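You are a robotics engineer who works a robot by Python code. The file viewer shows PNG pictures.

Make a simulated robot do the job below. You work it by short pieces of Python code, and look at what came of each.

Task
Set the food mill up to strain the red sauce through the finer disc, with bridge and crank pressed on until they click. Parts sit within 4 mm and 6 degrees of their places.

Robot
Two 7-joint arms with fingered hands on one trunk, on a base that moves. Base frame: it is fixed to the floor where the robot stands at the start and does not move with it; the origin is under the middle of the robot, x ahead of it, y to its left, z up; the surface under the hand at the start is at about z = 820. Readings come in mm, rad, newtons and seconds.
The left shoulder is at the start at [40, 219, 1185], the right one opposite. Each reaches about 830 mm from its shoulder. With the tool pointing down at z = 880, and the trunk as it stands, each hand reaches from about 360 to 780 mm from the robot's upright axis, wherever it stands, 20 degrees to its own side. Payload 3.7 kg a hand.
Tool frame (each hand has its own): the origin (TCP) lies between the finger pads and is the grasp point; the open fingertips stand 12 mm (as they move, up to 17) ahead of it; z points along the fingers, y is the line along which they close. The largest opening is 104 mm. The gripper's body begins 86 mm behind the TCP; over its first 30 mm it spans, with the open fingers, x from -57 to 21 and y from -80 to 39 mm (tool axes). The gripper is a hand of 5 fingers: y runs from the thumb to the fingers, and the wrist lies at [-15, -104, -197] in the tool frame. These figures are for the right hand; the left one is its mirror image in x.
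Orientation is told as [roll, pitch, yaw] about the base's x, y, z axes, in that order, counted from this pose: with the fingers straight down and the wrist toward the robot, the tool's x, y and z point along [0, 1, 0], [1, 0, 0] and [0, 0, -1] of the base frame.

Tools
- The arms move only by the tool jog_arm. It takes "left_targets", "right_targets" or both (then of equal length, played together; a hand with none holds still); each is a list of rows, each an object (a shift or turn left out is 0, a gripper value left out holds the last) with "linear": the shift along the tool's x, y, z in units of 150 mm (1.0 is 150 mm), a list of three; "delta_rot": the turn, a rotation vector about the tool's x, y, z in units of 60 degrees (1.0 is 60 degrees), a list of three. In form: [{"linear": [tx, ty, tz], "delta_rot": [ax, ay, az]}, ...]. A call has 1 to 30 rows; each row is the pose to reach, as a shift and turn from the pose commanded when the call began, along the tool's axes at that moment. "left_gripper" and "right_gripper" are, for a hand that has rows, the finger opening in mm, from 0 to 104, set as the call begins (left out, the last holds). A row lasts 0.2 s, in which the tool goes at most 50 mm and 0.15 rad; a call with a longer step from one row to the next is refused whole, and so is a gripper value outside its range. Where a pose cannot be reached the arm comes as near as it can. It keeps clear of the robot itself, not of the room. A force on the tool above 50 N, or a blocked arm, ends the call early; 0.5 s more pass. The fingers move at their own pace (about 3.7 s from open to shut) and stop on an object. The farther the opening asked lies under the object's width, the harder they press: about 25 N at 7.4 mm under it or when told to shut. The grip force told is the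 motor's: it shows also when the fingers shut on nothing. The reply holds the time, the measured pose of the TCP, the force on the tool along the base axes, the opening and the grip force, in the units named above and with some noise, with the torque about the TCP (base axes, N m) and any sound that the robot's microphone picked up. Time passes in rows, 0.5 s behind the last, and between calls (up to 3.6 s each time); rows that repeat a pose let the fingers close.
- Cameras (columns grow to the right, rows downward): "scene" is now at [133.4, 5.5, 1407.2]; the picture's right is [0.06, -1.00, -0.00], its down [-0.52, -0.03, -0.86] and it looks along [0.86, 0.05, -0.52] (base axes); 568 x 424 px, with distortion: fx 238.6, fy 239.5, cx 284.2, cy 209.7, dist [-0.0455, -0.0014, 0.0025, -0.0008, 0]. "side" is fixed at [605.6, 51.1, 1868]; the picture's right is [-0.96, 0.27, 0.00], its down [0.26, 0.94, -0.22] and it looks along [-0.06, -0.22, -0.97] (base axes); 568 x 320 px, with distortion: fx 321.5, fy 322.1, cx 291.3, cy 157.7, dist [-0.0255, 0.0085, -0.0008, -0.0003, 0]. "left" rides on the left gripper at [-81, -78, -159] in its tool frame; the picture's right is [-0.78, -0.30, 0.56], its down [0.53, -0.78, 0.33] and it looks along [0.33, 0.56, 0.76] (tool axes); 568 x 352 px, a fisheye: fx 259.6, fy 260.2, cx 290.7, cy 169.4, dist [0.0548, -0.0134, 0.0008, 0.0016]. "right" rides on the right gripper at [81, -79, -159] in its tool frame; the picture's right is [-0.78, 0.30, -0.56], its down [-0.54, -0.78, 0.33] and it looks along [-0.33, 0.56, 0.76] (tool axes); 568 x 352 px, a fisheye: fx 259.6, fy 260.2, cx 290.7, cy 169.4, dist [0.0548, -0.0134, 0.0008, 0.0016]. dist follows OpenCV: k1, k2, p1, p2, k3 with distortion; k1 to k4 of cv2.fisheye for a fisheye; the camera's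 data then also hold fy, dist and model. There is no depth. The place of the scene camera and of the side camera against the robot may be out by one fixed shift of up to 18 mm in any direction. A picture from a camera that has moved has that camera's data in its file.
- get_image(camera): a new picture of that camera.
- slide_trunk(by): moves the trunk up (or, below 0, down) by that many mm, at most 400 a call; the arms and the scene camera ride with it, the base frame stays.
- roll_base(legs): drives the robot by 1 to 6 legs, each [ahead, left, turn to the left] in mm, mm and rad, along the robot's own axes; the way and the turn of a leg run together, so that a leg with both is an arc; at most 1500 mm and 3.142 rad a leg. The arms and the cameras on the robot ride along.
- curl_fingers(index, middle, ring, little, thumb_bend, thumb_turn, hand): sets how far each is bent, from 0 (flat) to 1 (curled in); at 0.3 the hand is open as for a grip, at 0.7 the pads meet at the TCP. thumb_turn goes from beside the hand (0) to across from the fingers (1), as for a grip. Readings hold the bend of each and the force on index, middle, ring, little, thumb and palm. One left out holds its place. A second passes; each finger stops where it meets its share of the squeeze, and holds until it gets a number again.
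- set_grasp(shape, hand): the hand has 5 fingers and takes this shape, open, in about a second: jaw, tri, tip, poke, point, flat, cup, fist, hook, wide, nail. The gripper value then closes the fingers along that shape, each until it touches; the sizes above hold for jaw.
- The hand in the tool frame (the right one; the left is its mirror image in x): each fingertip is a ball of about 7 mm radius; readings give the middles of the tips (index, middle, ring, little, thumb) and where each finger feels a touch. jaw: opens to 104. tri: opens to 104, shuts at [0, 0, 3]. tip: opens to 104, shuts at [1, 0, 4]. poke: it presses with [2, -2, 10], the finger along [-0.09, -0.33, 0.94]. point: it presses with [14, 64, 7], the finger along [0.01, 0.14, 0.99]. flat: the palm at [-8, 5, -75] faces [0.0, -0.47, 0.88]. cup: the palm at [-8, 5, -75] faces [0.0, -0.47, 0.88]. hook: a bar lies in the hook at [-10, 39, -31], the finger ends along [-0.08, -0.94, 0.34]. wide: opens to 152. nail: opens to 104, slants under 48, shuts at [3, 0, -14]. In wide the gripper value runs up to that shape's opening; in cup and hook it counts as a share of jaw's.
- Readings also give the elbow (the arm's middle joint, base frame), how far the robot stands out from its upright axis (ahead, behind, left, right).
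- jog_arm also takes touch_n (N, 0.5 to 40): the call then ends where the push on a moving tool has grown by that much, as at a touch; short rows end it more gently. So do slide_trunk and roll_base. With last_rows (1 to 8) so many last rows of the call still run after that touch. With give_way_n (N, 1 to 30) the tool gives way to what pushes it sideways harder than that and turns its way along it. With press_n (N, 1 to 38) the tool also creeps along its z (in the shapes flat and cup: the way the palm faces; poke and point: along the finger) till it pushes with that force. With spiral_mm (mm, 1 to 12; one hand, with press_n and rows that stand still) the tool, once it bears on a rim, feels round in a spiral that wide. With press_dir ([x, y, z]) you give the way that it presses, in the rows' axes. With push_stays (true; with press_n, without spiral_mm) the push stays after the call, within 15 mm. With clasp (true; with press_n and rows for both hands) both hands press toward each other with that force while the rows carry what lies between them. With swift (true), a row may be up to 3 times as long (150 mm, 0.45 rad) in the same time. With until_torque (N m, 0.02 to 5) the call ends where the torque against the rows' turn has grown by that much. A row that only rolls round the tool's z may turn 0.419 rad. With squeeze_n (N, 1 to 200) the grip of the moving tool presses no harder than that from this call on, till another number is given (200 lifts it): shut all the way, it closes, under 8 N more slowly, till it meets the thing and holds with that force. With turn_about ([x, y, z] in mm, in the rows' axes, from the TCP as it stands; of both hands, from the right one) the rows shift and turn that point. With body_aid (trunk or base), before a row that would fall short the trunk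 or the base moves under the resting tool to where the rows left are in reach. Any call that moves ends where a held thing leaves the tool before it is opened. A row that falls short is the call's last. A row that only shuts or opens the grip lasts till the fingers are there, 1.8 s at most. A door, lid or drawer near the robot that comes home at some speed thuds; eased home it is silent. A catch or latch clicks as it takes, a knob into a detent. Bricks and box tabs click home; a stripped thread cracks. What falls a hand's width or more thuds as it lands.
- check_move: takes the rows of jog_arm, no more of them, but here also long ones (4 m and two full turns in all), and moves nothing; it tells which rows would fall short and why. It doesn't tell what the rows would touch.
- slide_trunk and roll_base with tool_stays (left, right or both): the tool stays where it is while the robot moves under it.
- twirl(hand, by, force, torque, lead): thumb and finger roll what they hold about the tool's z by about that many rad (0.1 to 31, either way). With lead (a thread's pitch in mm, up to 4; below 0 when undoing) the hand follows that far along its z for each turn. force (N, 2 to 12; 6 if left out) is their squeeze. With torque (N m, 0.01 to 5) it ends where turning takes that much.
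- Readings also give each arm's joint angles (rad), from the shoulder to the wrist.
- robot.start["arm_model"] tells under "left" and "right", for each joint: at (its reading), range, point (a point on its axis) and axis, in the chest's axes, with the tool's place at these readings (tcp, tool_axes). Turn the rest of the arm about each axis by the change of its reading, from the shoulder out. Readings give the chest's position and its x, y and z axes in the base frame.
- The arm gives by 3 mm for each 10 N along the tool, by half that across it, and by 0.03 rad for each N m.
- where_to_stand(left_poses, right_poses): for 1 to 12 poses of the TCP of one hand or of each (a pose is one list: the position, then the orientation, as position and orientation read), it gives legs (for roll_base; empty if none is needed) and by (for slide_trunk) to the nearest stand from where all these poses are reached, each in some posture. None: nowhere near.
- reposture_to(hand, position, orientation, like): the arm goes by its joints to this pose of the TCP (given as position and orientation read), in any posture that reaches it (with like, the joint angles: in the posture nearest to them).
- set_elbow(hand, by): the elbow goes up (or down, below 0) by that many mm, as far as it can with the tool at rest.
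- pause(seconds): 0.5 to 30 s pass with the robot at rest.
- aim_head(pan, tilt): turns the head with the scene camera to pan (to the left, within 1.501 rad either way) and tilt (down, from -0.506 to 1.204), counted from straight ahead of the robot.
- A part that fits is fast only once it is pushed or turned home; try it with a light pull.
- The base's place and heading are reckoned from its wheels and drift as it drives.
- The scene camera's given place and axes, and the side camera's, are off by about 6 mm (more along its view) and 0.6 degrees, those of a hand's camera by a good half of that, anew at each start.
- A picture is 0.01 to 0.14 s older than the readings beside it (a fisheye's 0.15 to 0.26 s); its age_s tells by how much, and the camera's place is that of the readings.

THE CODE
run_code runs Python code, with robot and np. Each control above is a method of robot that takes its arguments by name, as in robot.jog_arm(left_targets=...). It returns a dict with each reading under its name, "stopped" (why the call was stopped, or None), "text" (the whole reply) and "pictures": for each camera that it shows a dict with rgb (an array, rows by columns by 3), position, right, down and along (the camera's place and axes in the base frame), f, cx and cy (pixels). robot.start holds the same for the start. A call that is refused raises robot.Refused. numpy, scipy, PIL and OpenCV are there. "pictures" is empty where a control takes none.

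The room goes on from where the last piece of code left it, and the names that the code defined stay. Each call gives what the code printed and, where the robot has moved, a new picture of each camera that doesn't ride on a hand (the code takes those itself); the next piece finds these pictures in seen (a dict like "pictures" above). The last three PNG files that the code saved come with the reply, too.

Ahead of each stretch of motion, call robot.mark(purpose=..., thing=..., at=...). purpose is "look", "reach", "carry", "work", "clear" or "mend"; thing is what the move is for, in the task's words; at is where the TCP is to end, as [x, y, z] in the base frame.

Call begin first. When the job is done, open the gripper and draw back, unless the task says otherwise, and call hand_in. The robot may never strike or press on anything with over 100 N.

Request:
begin()

```text
The code runs in /workdir/runs/start0.
time: 0.0
left_position: [462.1, 142.8, 1247.5]
left_orientation: [-0.002, 0.003, 0.002]
left_ft_force: [0.5, -0.2, 0.7]
left_torque: [0.03, 0.0, 0.04]
left_finger_gap: 103.7
left_finger_force: 0.1
left_shape: jaw
left_bend: [0.3, 0.3, 0.3, 0.3, 0.3, 0.97]
left_finger forces: [0.0, 0.1, 0.0, 0.1, 0.0, 0.0]
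left_fingertips: [[-5.8, 57.8, 4.8], [10.6, 58.8, 4.3], [27.7, 59.1, 0.5], [43.0, 57.5, -19.3], [0.3, -59.0, 2.2]]
left_joint angles: [2.033, 0.677, -1.265, 1.794, 1.471, -1.784, 1.087]
left_elbow: [269.4, 399.9, 1306.4]
right_position: [521.4, -277.9, 1260.8]
right_orientation: [0.003, 0.003, -0.002]
right_ft_force: [-0.5, -0.4, -0.6]
right_torque: [0.0, 0.0, -0.01]
right_finger_gap: 103.7
right_finger_force: 0.2
right_shape: jaw
right_bend: [0.3, 0.3, 0.3, 0.3, 0.3, 0.97]
right_finger forces: [0.0, 0.0, 0.1, 0.0, 0.0, 0.0]
right_fingertips: [[6.2, 57.1, 3.3], [-10.5, 59.0, 4.2], [-27.6, 59.8, 0.4], [-43.5, 57.5, -18.7], [0.3, -59.4, 2.3]]
right_joint angles: [2.501, 0.836, -2.023, 1.524, 1.775, -1.344, 0.623]
right_elbow: [182.6, -444.9, 1361.0]
trunk travel left (down, up): [-422.0, 50.0]
robot x, y, heading: [1.3, -2.3, 0.002]
stands out: [597.0, 328.0, 474.0, 519.0]
chest position: [3.1, 0.0, 1185.1]
chest axes: [[1.0, 0.0, -0.0022], [0.0, 1.0, 0.0005], [0.0022, -0.0005, 1.0]]
head pan, tilt: [0.056, 0.539]
at 0 s; pictures: scene, side
```

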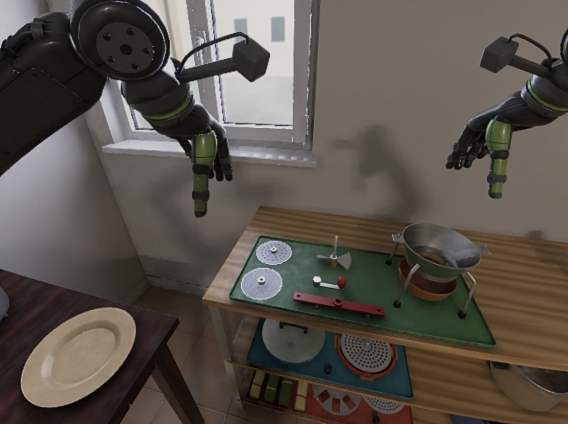

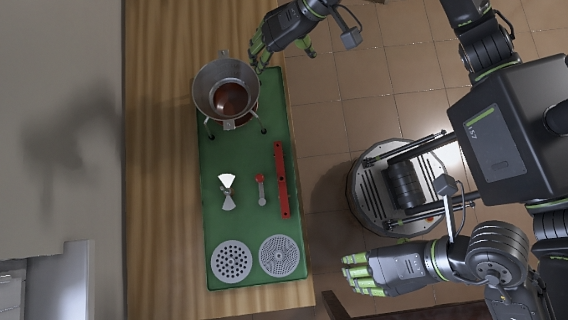

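```python
import numpy as np, cv2, json
from PIL import Image
print(robot.start.keys())
for k,p in robot.start['pictures'].items():
    print(k,{a:(b if a!='rgb' else b.shape) for a,b in p.items()})
print(robot.start['arm_model'])
def crop(p,box,s,name):
    im=Image.fromarray(p['rgb'] if isinstance(p,dict) else p).crop(box)
    im=im.resize((int(im.width*s),int(im.height*s)),Image.BICUBIC); im.save(name)
P=robot.start['pictures']
crop(P['scene'],(215,200,515,360),4.5,'a.png')
crop(P['side'],(170,35,330,300),4.5,'b.png')
r=robot.get_image(camera='right');print(r.keys())
l=robot.get_image(camera='left')
```

```text
dict_keys(['stopped', 'text', 'time', 'left_position', 'left_orientation', 'left_ft_force', 'left_torque', 'left_finger_gap', 'left_finger_force', 'left_shape', 'left_bend', 'left_finger forces', 'left_fingertips', 'left_joint angles', 'left_elbow', 'right_position', 'right_orientation', 'right_ft_force', 'right_torque', 'right_finger_gap', 'right_finger_force', 'right_shape', 'right_bend', 'right_finger forces', 'right_fingertips', 'right_joint angles', 'right_elbow', 'trunk travel left (down, up)', 'robot x, y, heading', 'stands out', 'chest position', 'chest axes', 'head pan, tilt', 'pictures', 'arm_model'])
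scene {'position': array([ 133.4,    5.5, 1407.2]), 'right': array([ 5.560e-02, -9.985e-01, -6.000e-04]), 'down': array([-0.515 , -0.0282, -0.8568]), 'along': array([ 0.8554,  0.048 , -0.5157]), 'f': 238.6, 'cx': 284.2, 'cy': 209.7, 'fy': 239.5, 'dist': array([-0.0455, -0.0014,  0.0025, -0.0008,  0.    ]), 'model': 'radial', 'age_s': 0.027, 'rgb': (424, 568, 3)}
right {'position': array([ 442.2, -196.8, 1420.5]), 'right': array([ 0.2946, -0.7782,  0.5547]), 'down': array([-0.7783, -0.5322, -0.3333]), 'along': array([ 0.5545, -0.3335, -0.7624]), 'f': 259.6, 'cx': 290.7, 'cy': 169.4, 'fy': 260.2, 'dist': array([ 0.0548, -0.0134,  0.0008,  0.0016]), 'model': 'fisheye', 'age_s': 0.183, 'rgb': (352, 568, 3)}
left {'position': array([ 383.3,   62.5, 1405.6]), 'right': array([-0.2977, -0.7759, -0.5561]), 'down': array([-0.7776,  0.535 , -0.3302]), 'along': array([ 0.5537,  0.3342, -0.7627]), 'f': 259.6, 'cx': 290.7, 'cy': 169.4, 'fy': 260.2, 'dist': array([ 0.0548, -0.0134,  0.0008,  0.0016]), 'model': 'fisheye', 'age_s': 0.185, 'rgb': (352, 568, 3)}
side {'position': array([ 605.6,   51.1, 1868. ]), 'right': array([-0.9625,  0.2712,  0.    ]), 'down': array([ 0.2644,  0.9381, -0.2239]), 'along': array([-0.0607, -0.2155, -0.9746]), 'f': 321.5, 'cx': 291.3, 'cy': 157.7, 'fy': 322.1, 'dist': array([-0.0255,  0.0085, -0.0008, -0.0003,  0.    ]), 'model': 'radial', 'age_s': 0.022, 'rgb': (320, 568, 3)}
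{'left': {'at': [2.03331, 0.67632, -1.26624, 1.79472, 1.47149, -1.7846, 1.08664], 'range': [[-1.15192, 2.96706], [-0.40143, 2.56563], [-2.56563, 2.56563], [0.03491, 2.51327], [-2.86234, 2.86234], [-2.00713, 2.00713], [-3.00197, 3.00197]], 'point': [[37.5, 151.2, 0.6], [37.5, 219.7, 0.6], [103.8, 279.3, 33.8], [266.6, 403.4, 122.0], [304.0, 331.4, 172.9], [350.7, 159.3, 261.5], [383.9, 159.2, 217.7]], 'axis': [[0.0, -1.0, 0.0005], [-0.4481, 0.0004, 0.894], [-0.6972, -0.6261, -0.3491], [0.5953, -0.2343, -0.7686], [-0.2346, 0.8642, -0.4451], [-0.7057, -0.4663, -0.5334], [-0.6035, 0.0013, 0.7974]], 'slides': [False, False, False, False, False, False, False], 'tcp': [455.5, 144.0, 64.5], 'tool_axes': [[0.0001, 1.0, -0.0016], [1.0, -0.0001, 0.0021], [0.0021, -0.0016, -1.0]]}, 'right': {'at': [2.50088, 0.83654, -2.02319, 1.52437, 1.77552, -1.34478, 0.62308], 'range': [[-1.15192, 2.96706], [-0.40143, 2.56563], [-2.56563, 2.56563], [0.03491, 2.51327], [-2.86234, 2.86234], [-2.00713, 2.00713], [-3.00197, 3.00197]], 'point': [[37.5, -150.1, 0.7], [37.5, -218.6, 0.8], [75.5, -289.2, 52.0], [179.1, -441.9, 177.0], [258.2, -404.1, 215.6], [410.9, -291.1, 275.3], [444.1, -291.1, 231.5]], 'axis': [[0.0, -1.0, 0.0005], [0.8029, -0.0003, -0.5961], [0.3994, -0.7421, 0.5383], [-0.5287, 0.2933, 0.7965], [0.7667, 0.5677, 0.2999], [0.4641, -0.8128, 0.352], [0.6042, -0.0001, -0.7969]], 'slides': [False, False, False, False, False, False, False], 'tcp': [515.9, -276.1, 78.4], 'tool_axes': [[0.0011, 1.0, 0.0006], [1.0, -0.0011, 0.0029], [0.0029, 0.0006, -1.0]]}}
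dict_keys(['stopped', 'text', 'taken', 'pictures'])
at 0 s; pictures: a.png, b.png
```

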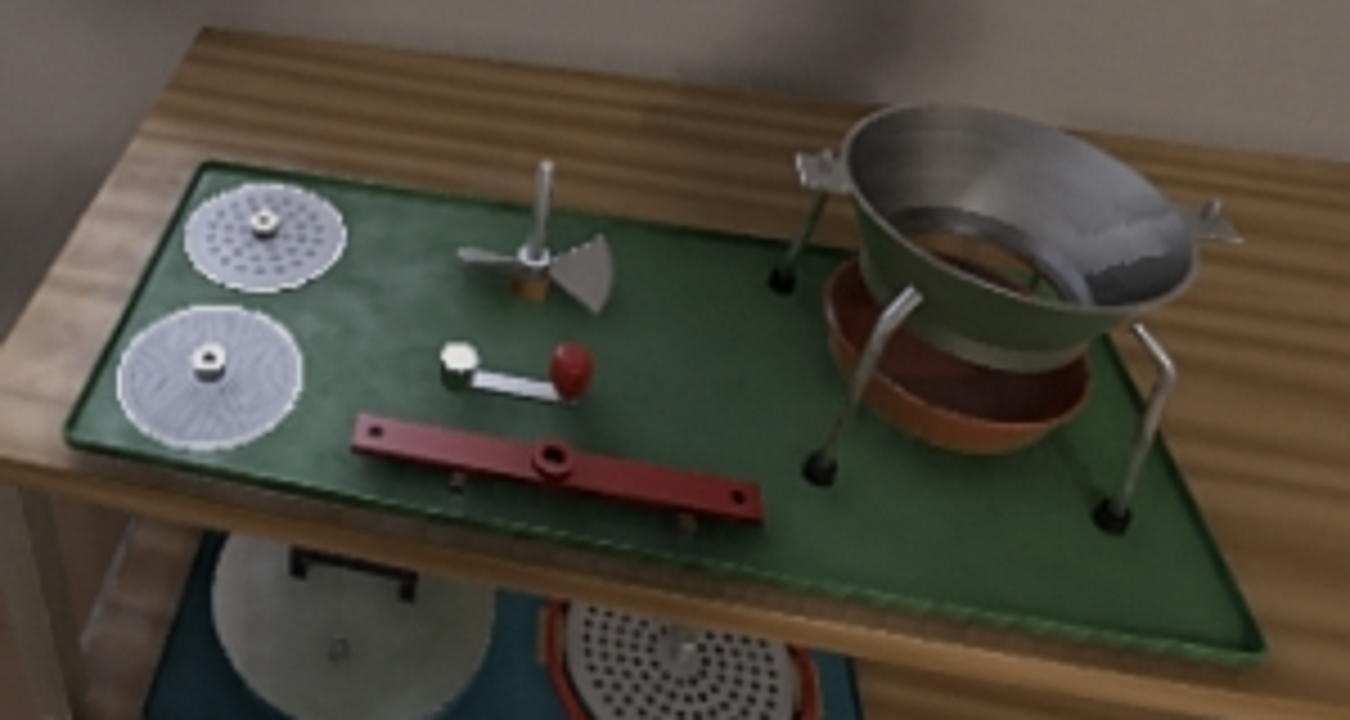

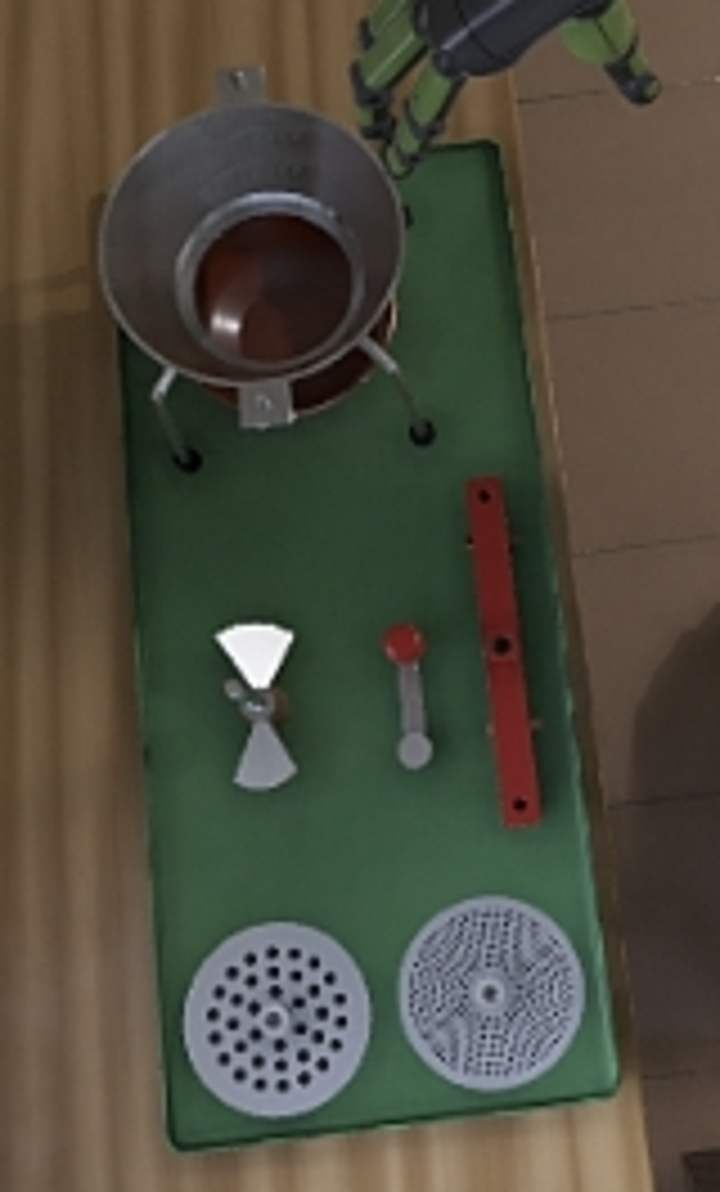

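```python
R0=r['pictures']['right'];L0=l['pictures']['left']
crop(R0,(0,0,568,352),2.5,'a.png');crop(L0,(0,0,568,352),2.5,'b.png')
def K(p): return np.array([[p['f'],0,p['cx']],[0,p['fy'],p['cy']],[0,0,1]],float)
def Rm(p): return np.array([p['right'],p['down'],p['along']],float)
def ray(p,uv):
    pt=np.array(uv,float).reshape(-1,1,2)
    if p['model']=='fisheye': n=cv2.fisheye.undistortPoints(pt,K(p),np.array(p['dist'],float))
    else: n=cv2.undistortPointsIter(pt,K(p),np.array(p['dist'],float),None,None,(3,50,1e-9))
    n=n.reshape(-1,2); d=np.c_[n,np.ones(len(n))]@Rm(p)
    d/=np.linalg.norm(d,axis=1)[:,None]
    return d[0] if np.ndim(uv)==1 else d
def proj(p,X):
    X=np.array(X,float); c=(X.reshape(-1,3)-p['position'])@Rm(p).T
    if p['model']=='fisheye': uv,_=cv2.fisheye.projectPoints(c.reshape(-1,1,3),np.zeros(3),np.zeros(3),K(p),np.array(p['dist'],float))
    else: uv,_=cv2.projectPoints(c.reshape(-1,1,3),np.zeros(3),np.zeros(3),K(p),np.array(p['dist'],float))
    uv=uv.reshape(-1,2)
    return uv[0] if X.ndim==1 else uv
def onz(p,uv,z):
    d=ray(p,uv); o=np.array(p['position'])
    return o+d*((z-o[2])/d[...,2])[...,None]
def tri(obs):
    A=np.zeros((3,3));b=np.zeros(3)
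    for p,uv in obs:
        d=ray(p,uv);M=np.eye(3)-np.outer(d,d);A+=M;b+=M@p['position']
    X=np.linalg.solve(A,b)
    return X.round(1),[(proj(p,X)-uv).round(1) for p,uv in obs]
np.set_printoptions(suppress=True,precision=3,linewidth=160)
S=P['scene'];D=P['side']
sa=lambda x,y:np.array([215+x/4.5-.5,200+y/4.5-.5]); sb=lambda x,y:np.array([170+x/4.5-.5,35+y/4.5-.5])
for n,a,b in [('fine hub',(208,357),(489,992)),('coarse hub',(263,220),(273,1019)),('rotor top',(546,164),(232,688)),('crank hub',(459,355),(414,750)),('knob',(571,358),(403,642)),('br L',(375,431),(519,804)),('br C',(552,457),(501,645)),('br R',(738,496),(484,495)),('foot NL',(820,470),(422,432)),('foot FL',(782,280),(187,459)),('pinL',(817,160),(263,403)),('pinR',(1216,205),(238,76))]:
    print(n,*tri([(S,sa(*a)),(D,sb(*b))]))
```

```text
fine hub [664.  109.3 829.4] [array([ 0.3, -0. ]), array([0.1, 0.3])]
coarse hub [811.9  85.4 830.6] [array([-0., -0.]), array([-0., -0.])]
rotor top [ 770.1 -128.   928.3] [array([-0.4,  0. ]), array([-0.1, -0.4])]
crank hub [671.8 -66.5 833.2] [array([-0.1,  0. ]), array([-0. , -0.1])]
knob [ 659.1 -141.2  847.8] [array([-0.1,  0. ]), array([-0. , -0.1])]
br L [609.9  -9.1 825.4] [array([0.3, 0. ]), array([0.1, 0.2])]
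br C [ 592.2 -122.5  829. ] [array([0.2, 0. ]), array([0. , 0.2])]
br R [ 574.2 -237.7  820.7] [array([-0.1,  0. ]), array([-0. , -0.1])]
foot NL [ 606.4 -303.1  807.2] [array([-0.3,  0. ]), array([-0. , -0.2])]
foot FL [ 784.4 -331.   810. ] [array([-0.5,  0. ]), array([-0. , -0.5])]
pinL [ 699.  -287.3  991.8] [array([-0.1,  0. ]), array([-0. , -0.1])]
pinR [ 661.3 -519.8  993.9] [array([-1.5,  0.1]), array([ 0.1, -1.2])]
at 0 s; pictures: a.png, b.png
```

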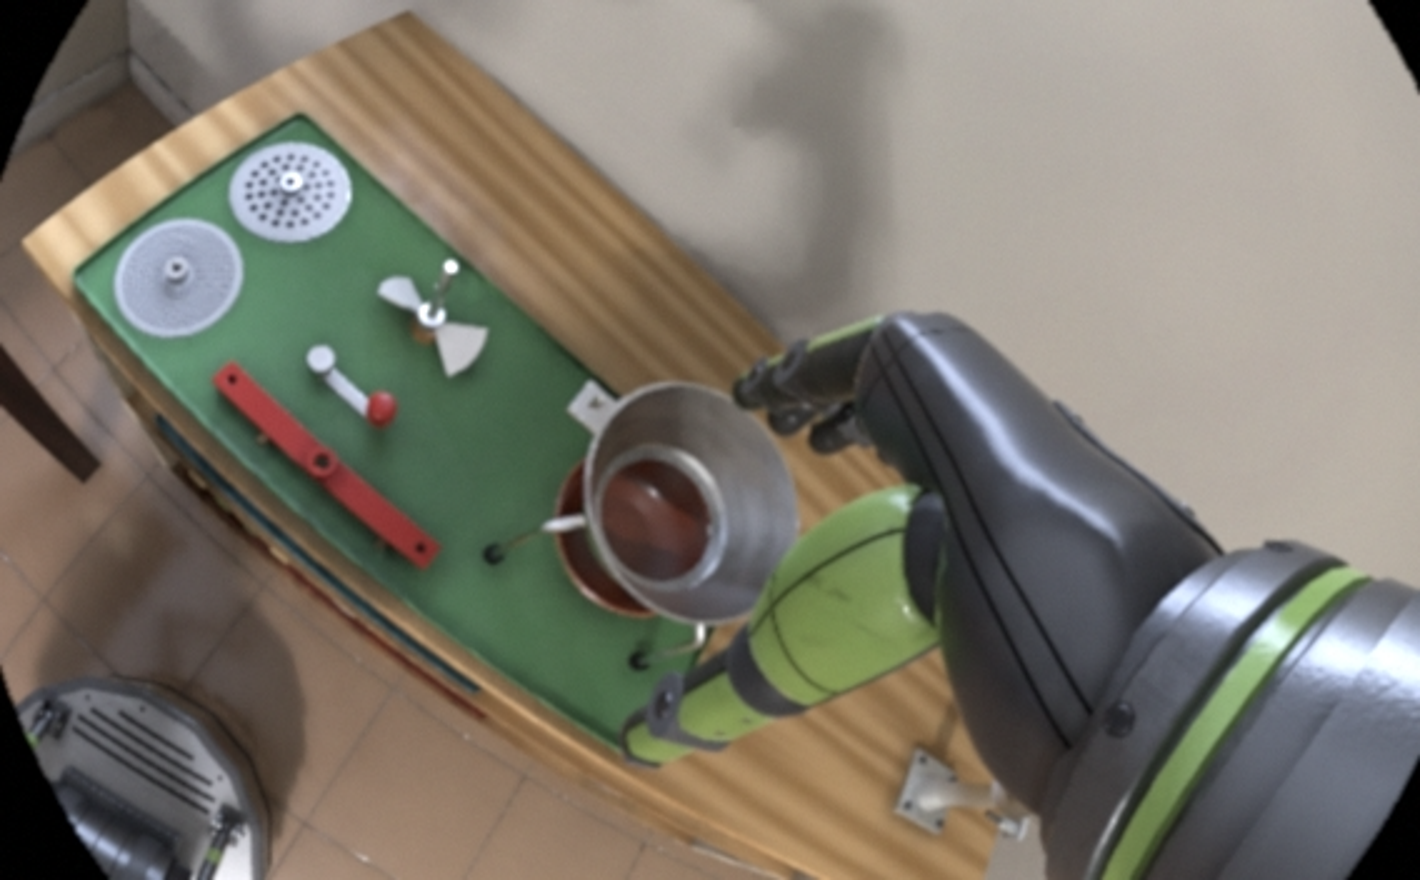

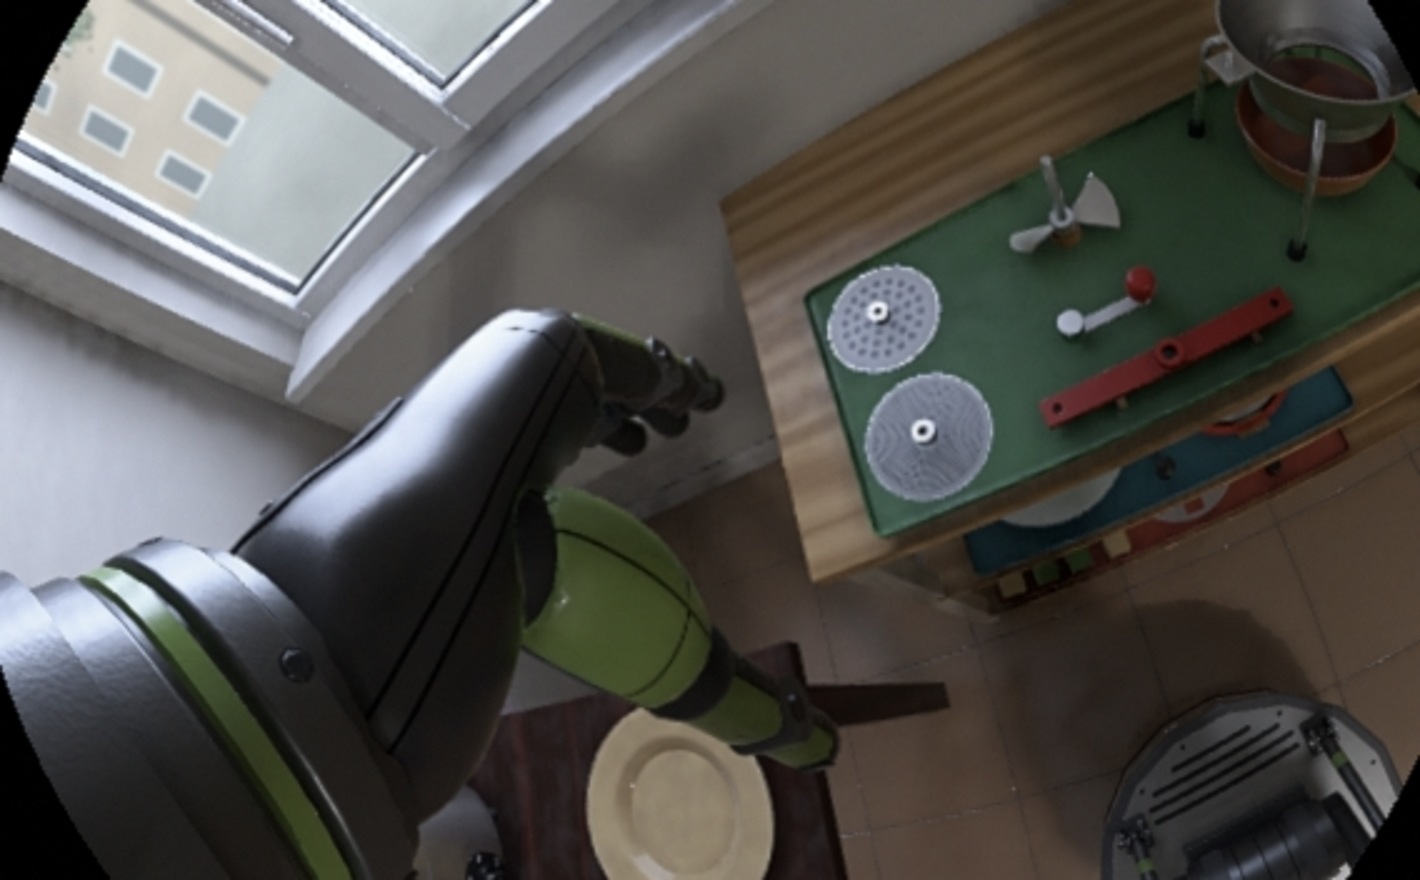

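```python
def grab(cam,n=8):
    ps=[robot.get_image(camera=cam)['pictures'][cam] for i in range(n)]
    p=dict(ps[-1]); p['rgbf']=np.mean([q['rgb'].astype(float) for q in ps],0); p['rgb']=p['rgbf'].round().astype(np.uint8)
    for k in ['position','right','down','along']: p[k]=np.mean([q[k] for q in ps],0)
    return p
S0=grab('scene');D0=grab('side');R0=grab('right');L0=grab('left')
print(robot.get_image(camera='scene')['text'])
from PIL import ImageDraw
def view(p,box,s,name=None,pts=None,gamma=1.0,step=10,lines=None):
    a=p['rgbf'] if 'rgbf' in p else p['rgb'].astype(float)
    a=(255*(a/255)**gamma).astype(np.uint8)
    im=Image.fromarray(a).crop(box); im=im.resize((int(im.width*s),int(im.height*s)),Image.LANCZOS)
    d=ImageDraw.Draw(im)
    T=lambda u,v:((u-box[0]+.5)*s,(v-box[1]+.5)*s)
    for u in range(-(-box[0]//step)*step,box[2],step):
        x,_=T(u,0); d.line([x,0,x,8],fill='yellow'); d.text((x+2,8),str(u),fill='yellow')
    for v in range(-(-box[1]//step)*step,box[3],step):
        _,y=T(0,v); d.line([0,y,8,y],fill='yellow'); d.text((10,y-5),str(v),fill='yellow')
    if pts is not None:
        for u,v in np.reshape(pts,(-1,2)):
            x,y=T(u,v); d.ellipse([x-1.5,y-1.5,x+1.5,y+1.5],fill='cyan')
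    if lines is not None:
        for L in lines: d.line([T(u,v) for u,v in L],fill='magenta')
    if name: im.save(name)
    return im
view(R0,(30,45,210,240),6,'a.png');view(R0,(180,140,330,280),8,'b.png');view(L0,(390,0,568,180),6,'c.png',gamma=.7)
```

```text
taken
at 0 s; pictures: a.png, b.png, c.png
```

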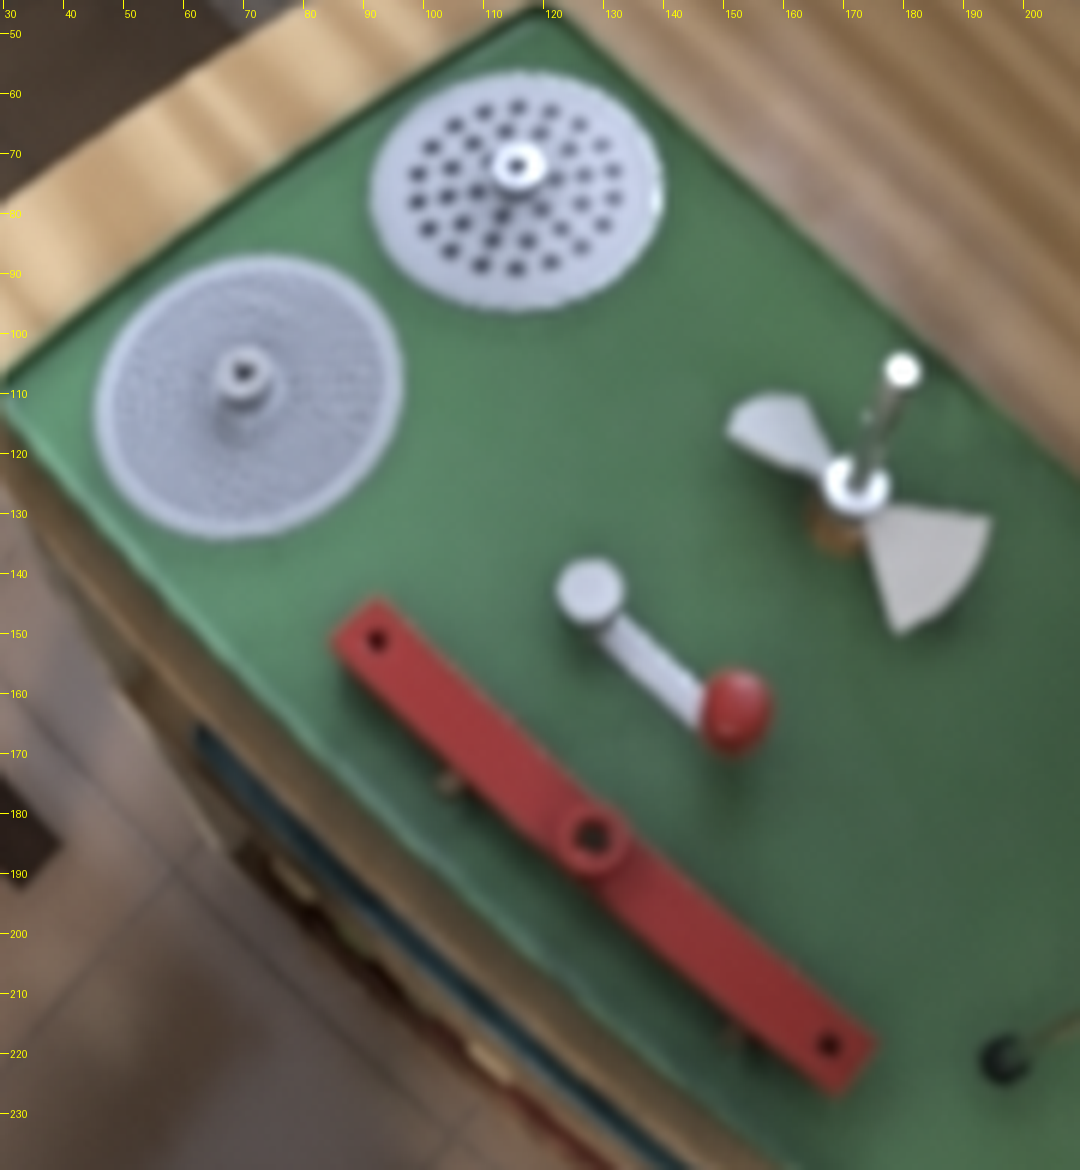

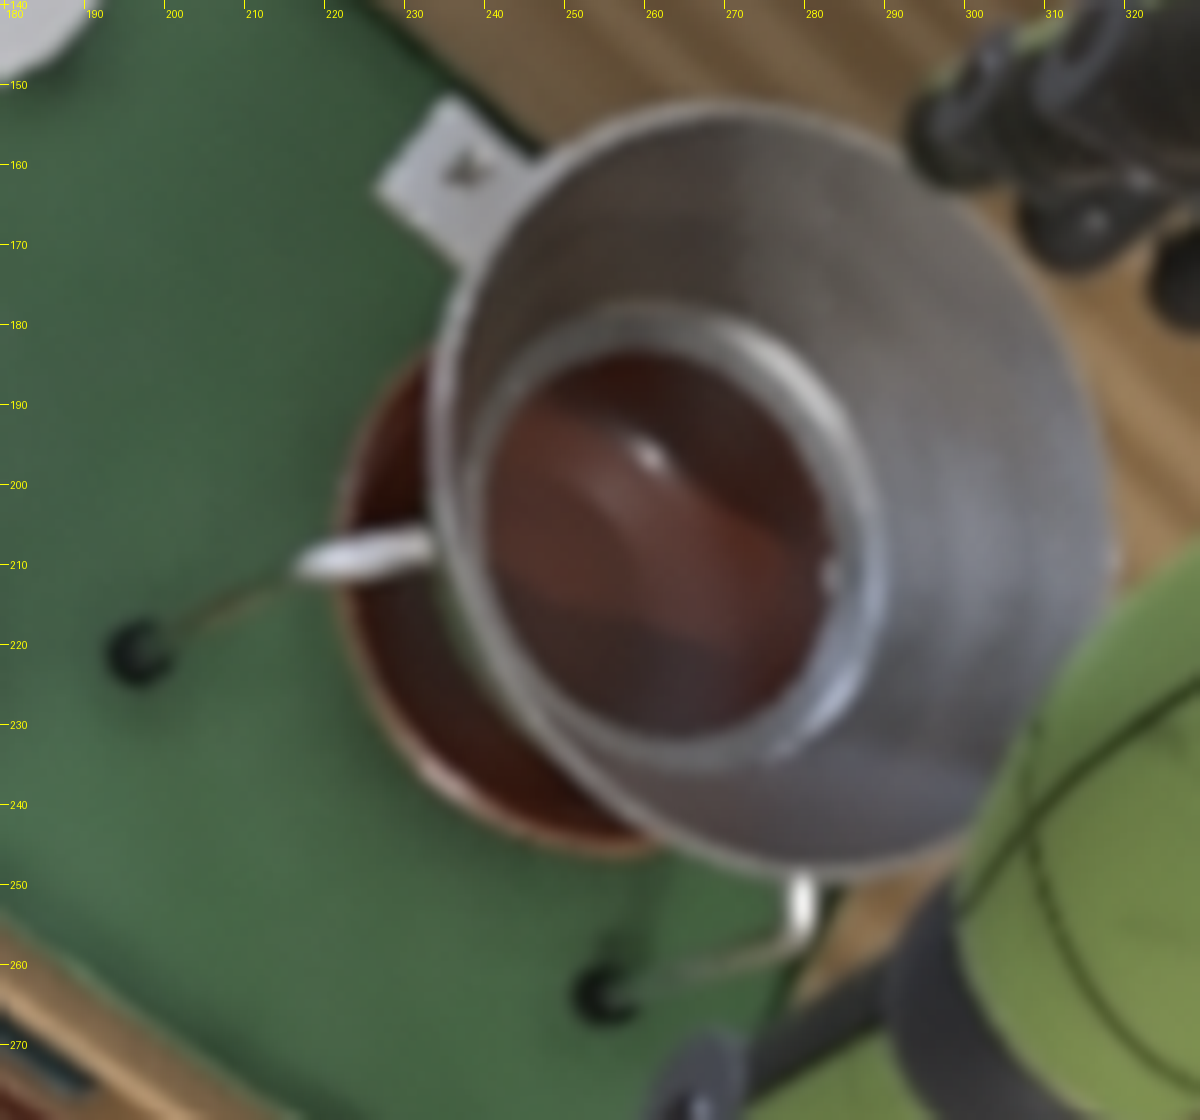

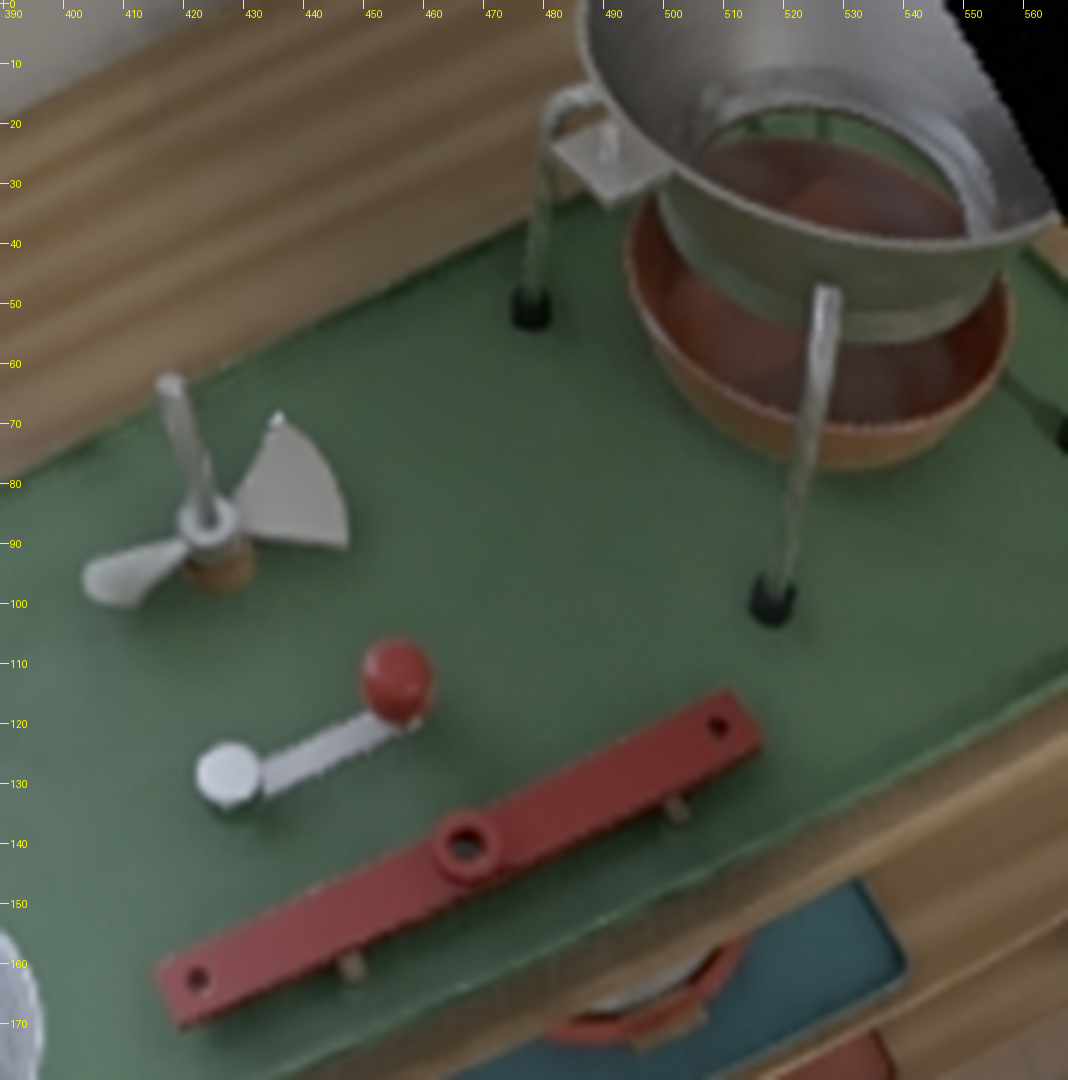

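```python
view(S0,(230,225,400,325),8,'a.png',gamma=.7);view(S0,(380,210,500,330),9,'b.png',gamma=.7);
a=view(D0,(185,40,275,145),8,None,gamma=.7);b=view(D0,(205,135,305,290),7,None,gamma=.7)
im=Image.new('RGB',(a.width+b.width,max(a.height,b.height)));im.paste(a,(0,0));im.paste(b,(a.width,0));im.save('c.png')
```

```text
at 0 s; pictures: a.png, b.png, c.png
```

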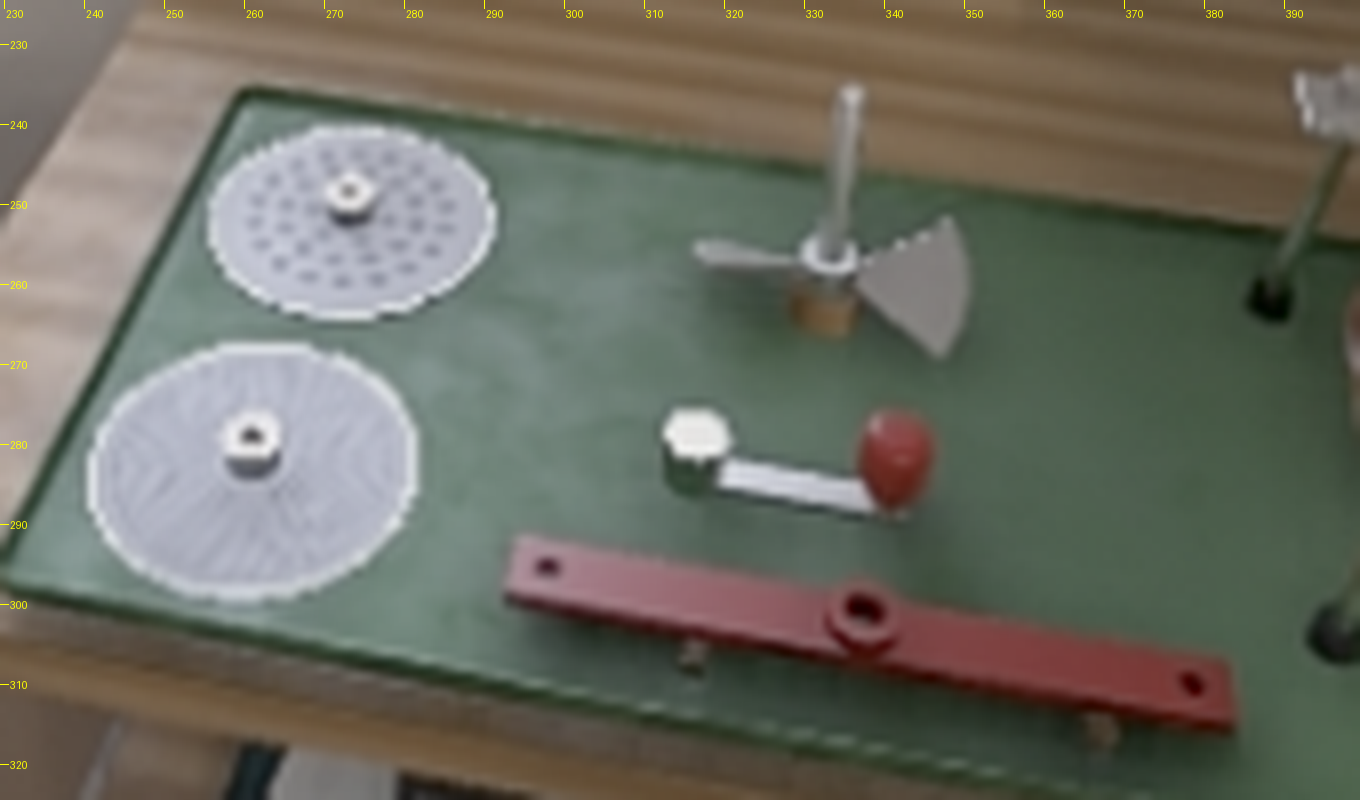

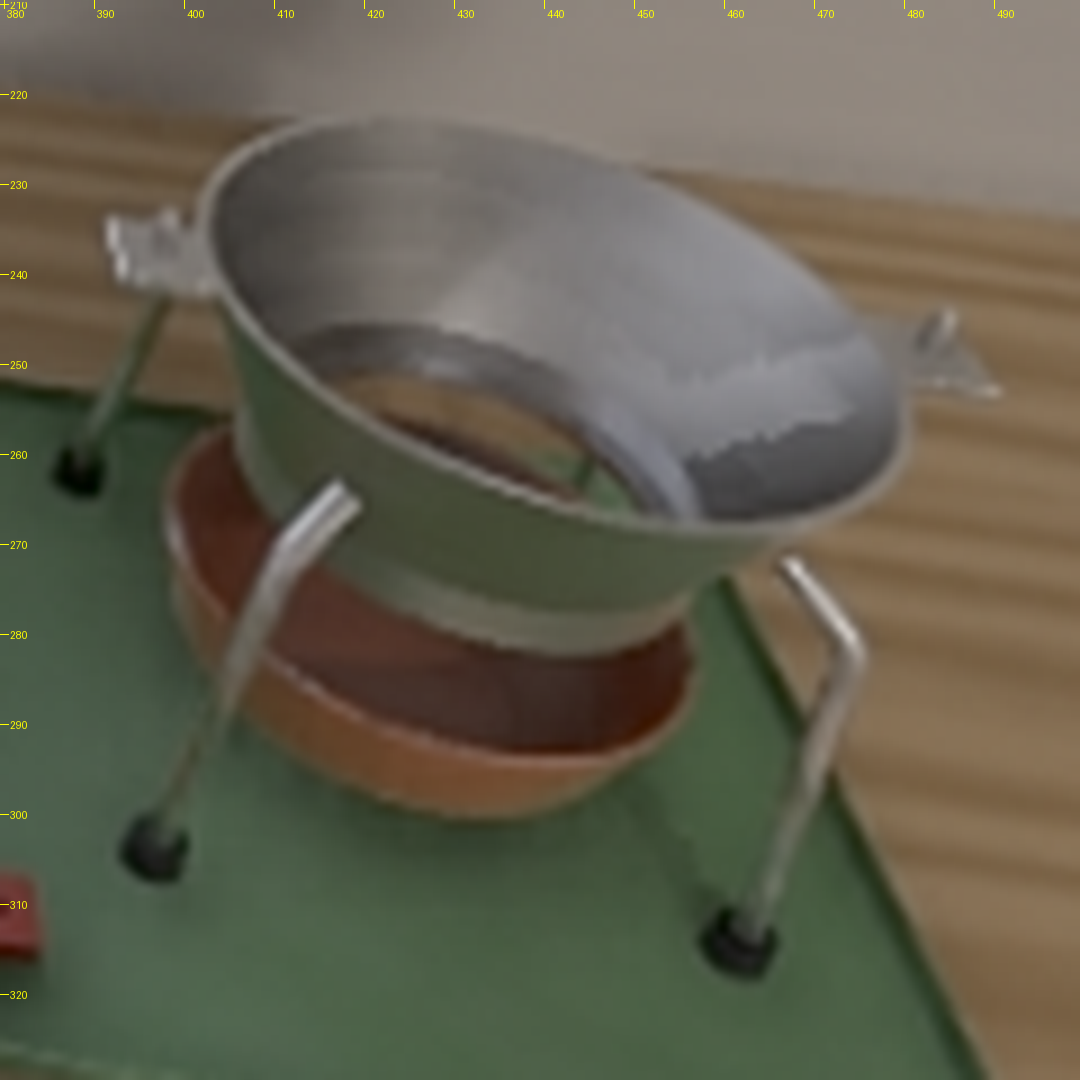

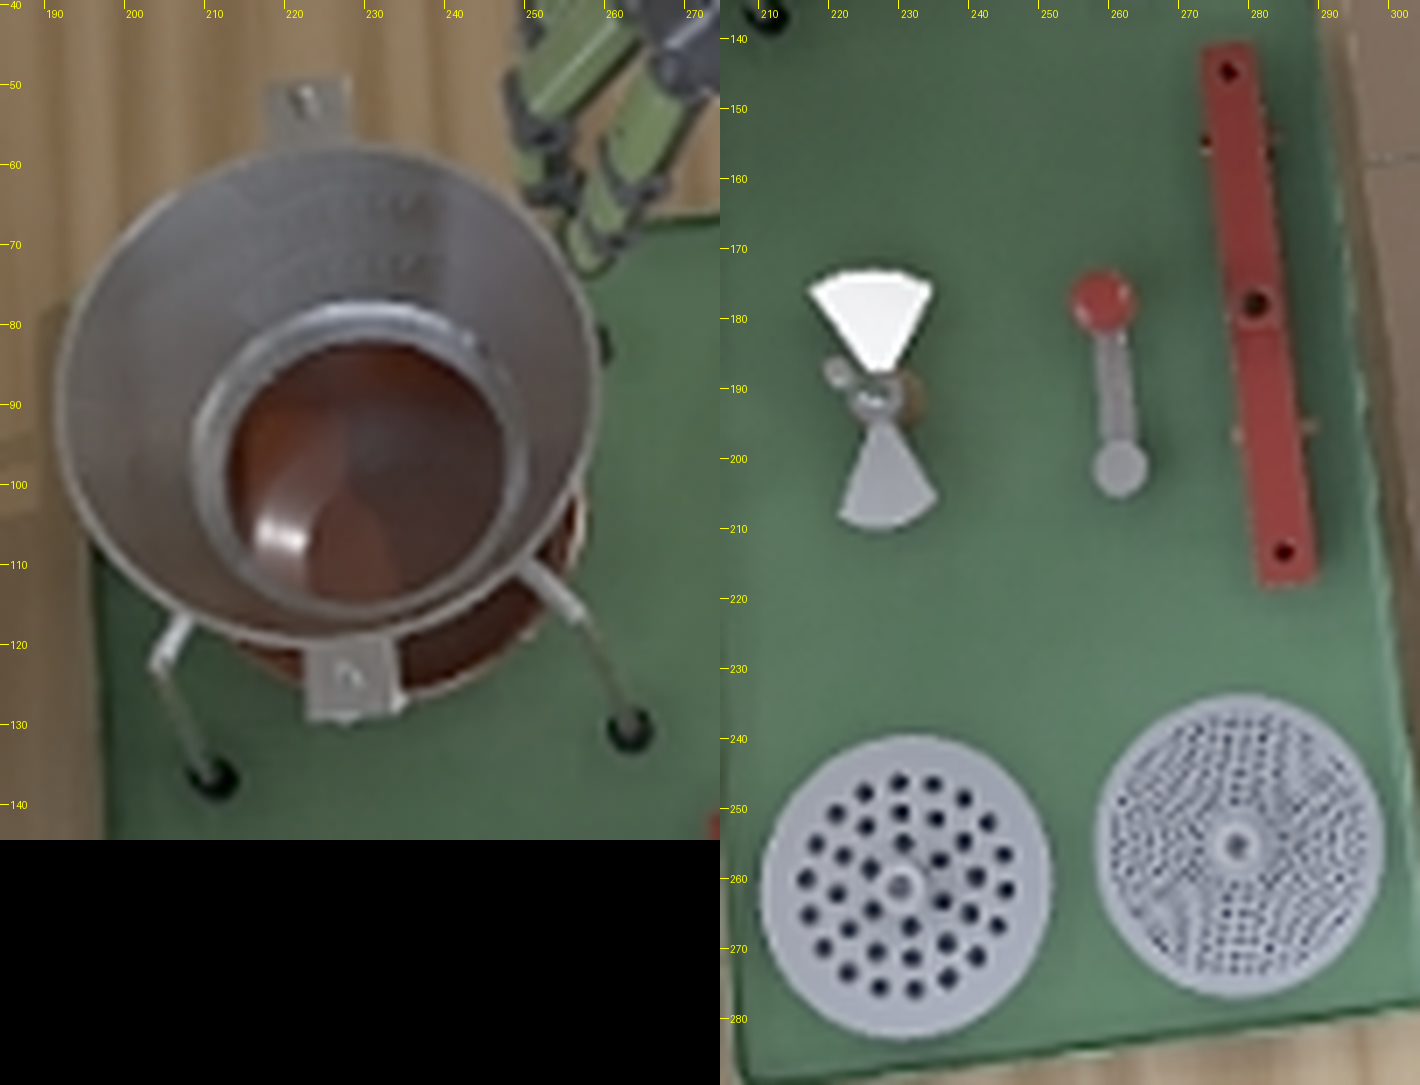

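```python
from scipy.spatial.transform import Rotation as Rot
from scipy.optimize import least_squares
def px(box,s,off=0): return lambda x,y: np.array([box[0]+(x-off)/s-.5,box[1]+y/s-.5])
OBS=[]  # (cam, picture, name, uv, sigma)
def add(cam,p,f,d,sig=.4):
    for n,xy in d.items(): OBS.append((cam,p,n,f(*xy),sig))
add('right',R0,px((30,45),6),dict(fine=(244,372),coarse=(517,165),rtop=(902,370),chub=(590,590),bL=(377,639),bC=(592,835),bR=(828,1045),fNL=(1004,1060),knob=(736,712)))
add('right',R0,px((180,140),8),dict(fNR=(605,994),tLf=(450,93),tLn=(373,189)))
add('left',L0,px((390,0),6),dict(rtop=(170,382),chub=(228,773),knob=(397,680),bL=(197,979),bC=(465,845),bR=(717,726),fNL=(772,603),fFL=(531,308),tLf=(551,148),tLn=(611,206),pL=(608,127)))
add('left',L0,px((0,0),2.5),dict(fine=(923,430),coarse=(878,311)))
add('scene',S0,px((230,225),8),dict(fine=(252,435),coarse=(349,190),rtop=(852,93),chub=(697,432),knob=(897,458),bL=(547,566),bC=(864,607),bR=(1191,683)))
add('scene',S0,px((380,210),9),dict(fFL=(79,472),fNL=(155,849),fNR=(739,943),tLf=(108,218),tLn=(123,281),pL=(169,212),pR=(950,313),tRn=(1001,392)))
add('side',D0,px((185,40),8),dict(fNL=(631,729),fFL=(213,778),tLf=(307,722),tLn=(406,712),tRn=(350,76),pL=(345,670),pR=(301,95)))
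add('side',D0,px((205,135),7,720),dict(fine=(1237,846),coarse=(900,886),rtop=(836,372),chub=(1120,468),knob=(1103,301),bL=(1284,552),bC=(1255,304),bR=(1229,71)))
CAMS=['scene','side','left','right']
COR={c:np.zeros(6) for c in CAMS}; SH=np.zeros(3)
def cor(cam,p,c=None,sh=None):
    c=COR[cam] if c is None else c; sh=SH if sh is None else sh
    R=Rm(p); q=dict(p); q['position']=np.array(p['position'])+c[:3]@R+(sh if cam in('scene','side') else 0)
    R2=Rot.from_rotvec(c[3:]).as_matrix()@R
    q['right'],q['down'],q['along']=R2; return q
EXTRA=[]
def BA(verbose=True):
    global SH,PT,COV
    names=sorted({o[2] for o in OBS})
    names=[n for n in names if sum(o[2]==n for o in OBS)>1]
    X0=[tri([(o[1],o[3]) for o in OBS if o[2]==n])[0] for n in names]
    def un(x): return {c:x[6*i:6*i+6] for i,c in enumerate(CAMS)},x[24:27],dict(zip(names,x[27:].reshape(-1,3)))
    def f(x):
        C,sh,X=un(x); r=[]
        for cam,p,n,uv,s in OBS:
            if n in X: r+=list((proj(cor(cam,p,C[cam],sh),X[n])-uv)/s)
        for c in CAMS:
            k=1 if c in('scene','side') else .55
            r+=list(C[c][:3]/(k*np.array([3,3,5])))+list(C[c][3:]/(k*.007))
        r+=list(sh/8)
        for e in EXTRA: r+=list(np.ravel(e(C,sh,X)))
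        return np.array(r)
    s=least_squares(f,np.r_[np.zeros(27),np.ravel(X0)],x_scale='jac')
    C,SH,PT=un(s.x); COR.update(C)
    sd=np.sqrt(np.diag(np.linalg.inv(s.jac.T@s.jac)))
    if verbose:
        print('cost',s.cost,len(s.fun)-len(s.x),'SH',SH)
        for c in CAMS: print(c,COR[c][:3],np.degrees(COR[c][3:]))
        for i,n in enumerate(names): print(n,PT[n].round(1),sd[27+3*i:30+3*i].round(1),max(np.abs(proj(cor(o[0],o[1]),PT[n])-o[3]).max() for o in OBS if o[2]==n).round(1))
BA()
print(np.linalg.norm(PT['bL']-PT['bR']),np.linalg.norm(PT['pL']-PT['pR']))
```

```text
cost 9.595806390497431 64 SH [1.71  7.364 0.887]
scene [-0.439 -0.092  3.007] [-0.042  0.543  0.392]
side [ 0.829  0.187 -1.841] [ 0.203 -0.304 -0.097]
left [-0.441 -0.547 -0.427] [ 0.008 -0.086  0.142]
right [-0.24   0.783  0.68 ] [ 0.085 -0.028 -0.177]
bC [ 588.6 -107.3  843.4] [2.9 2.  6.3] 0.2
bL [606.4   4.5 835.4] [3.  2.1 6.4] 0.1
bR [ 570.7 -219.8  835. ] [2.8 2.5 6.5] 0.3
chub [668.  -52.2 841.8] [3.5 2.  6.5] 0.2
coarse [807.8  98.7 837.6] [4.8 2.7 6.8] 0.2
fFL [ 778.9 -310.9  822.7] [4.9 3.6 7.5] 0.1
fNL [ 602.  -282.8  823.3] [3.1 3.  6.9] 0.2
fNR [ 575.2 -458.4  822.8] [3.3 4.9 7.6] 0.1
fine [661.2 121.9 835.3] [3.5 2.7 6.6] 0.2
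knob [ 656.5 -127.2  847.3] [3.4 2.1 6.4] 0.3
pL [ 694.6 -271.7 1008. ] [3.5 2.8 4.7] 0.1
pR [ 658.4 -496.  1007.8] [3.6 4.7 5.2] 0.3
rtop [ 766.3 -113.4  936.1] [4.1 2.  5.4] 0.4
tLf [ 714.  -262.3  991.5] [3.7 2.6 4.9] 0.3
tLn [ 679.5 -256.4  992.3] [3.4 2.5 4.8] 0.2
tRn [ 640.  -506.8  993.6] [3.5 4.8 5.3] 0.0
227.08393024536798 227.20092493260717
at 0 s; pictures: none, as the robot has not moved
```

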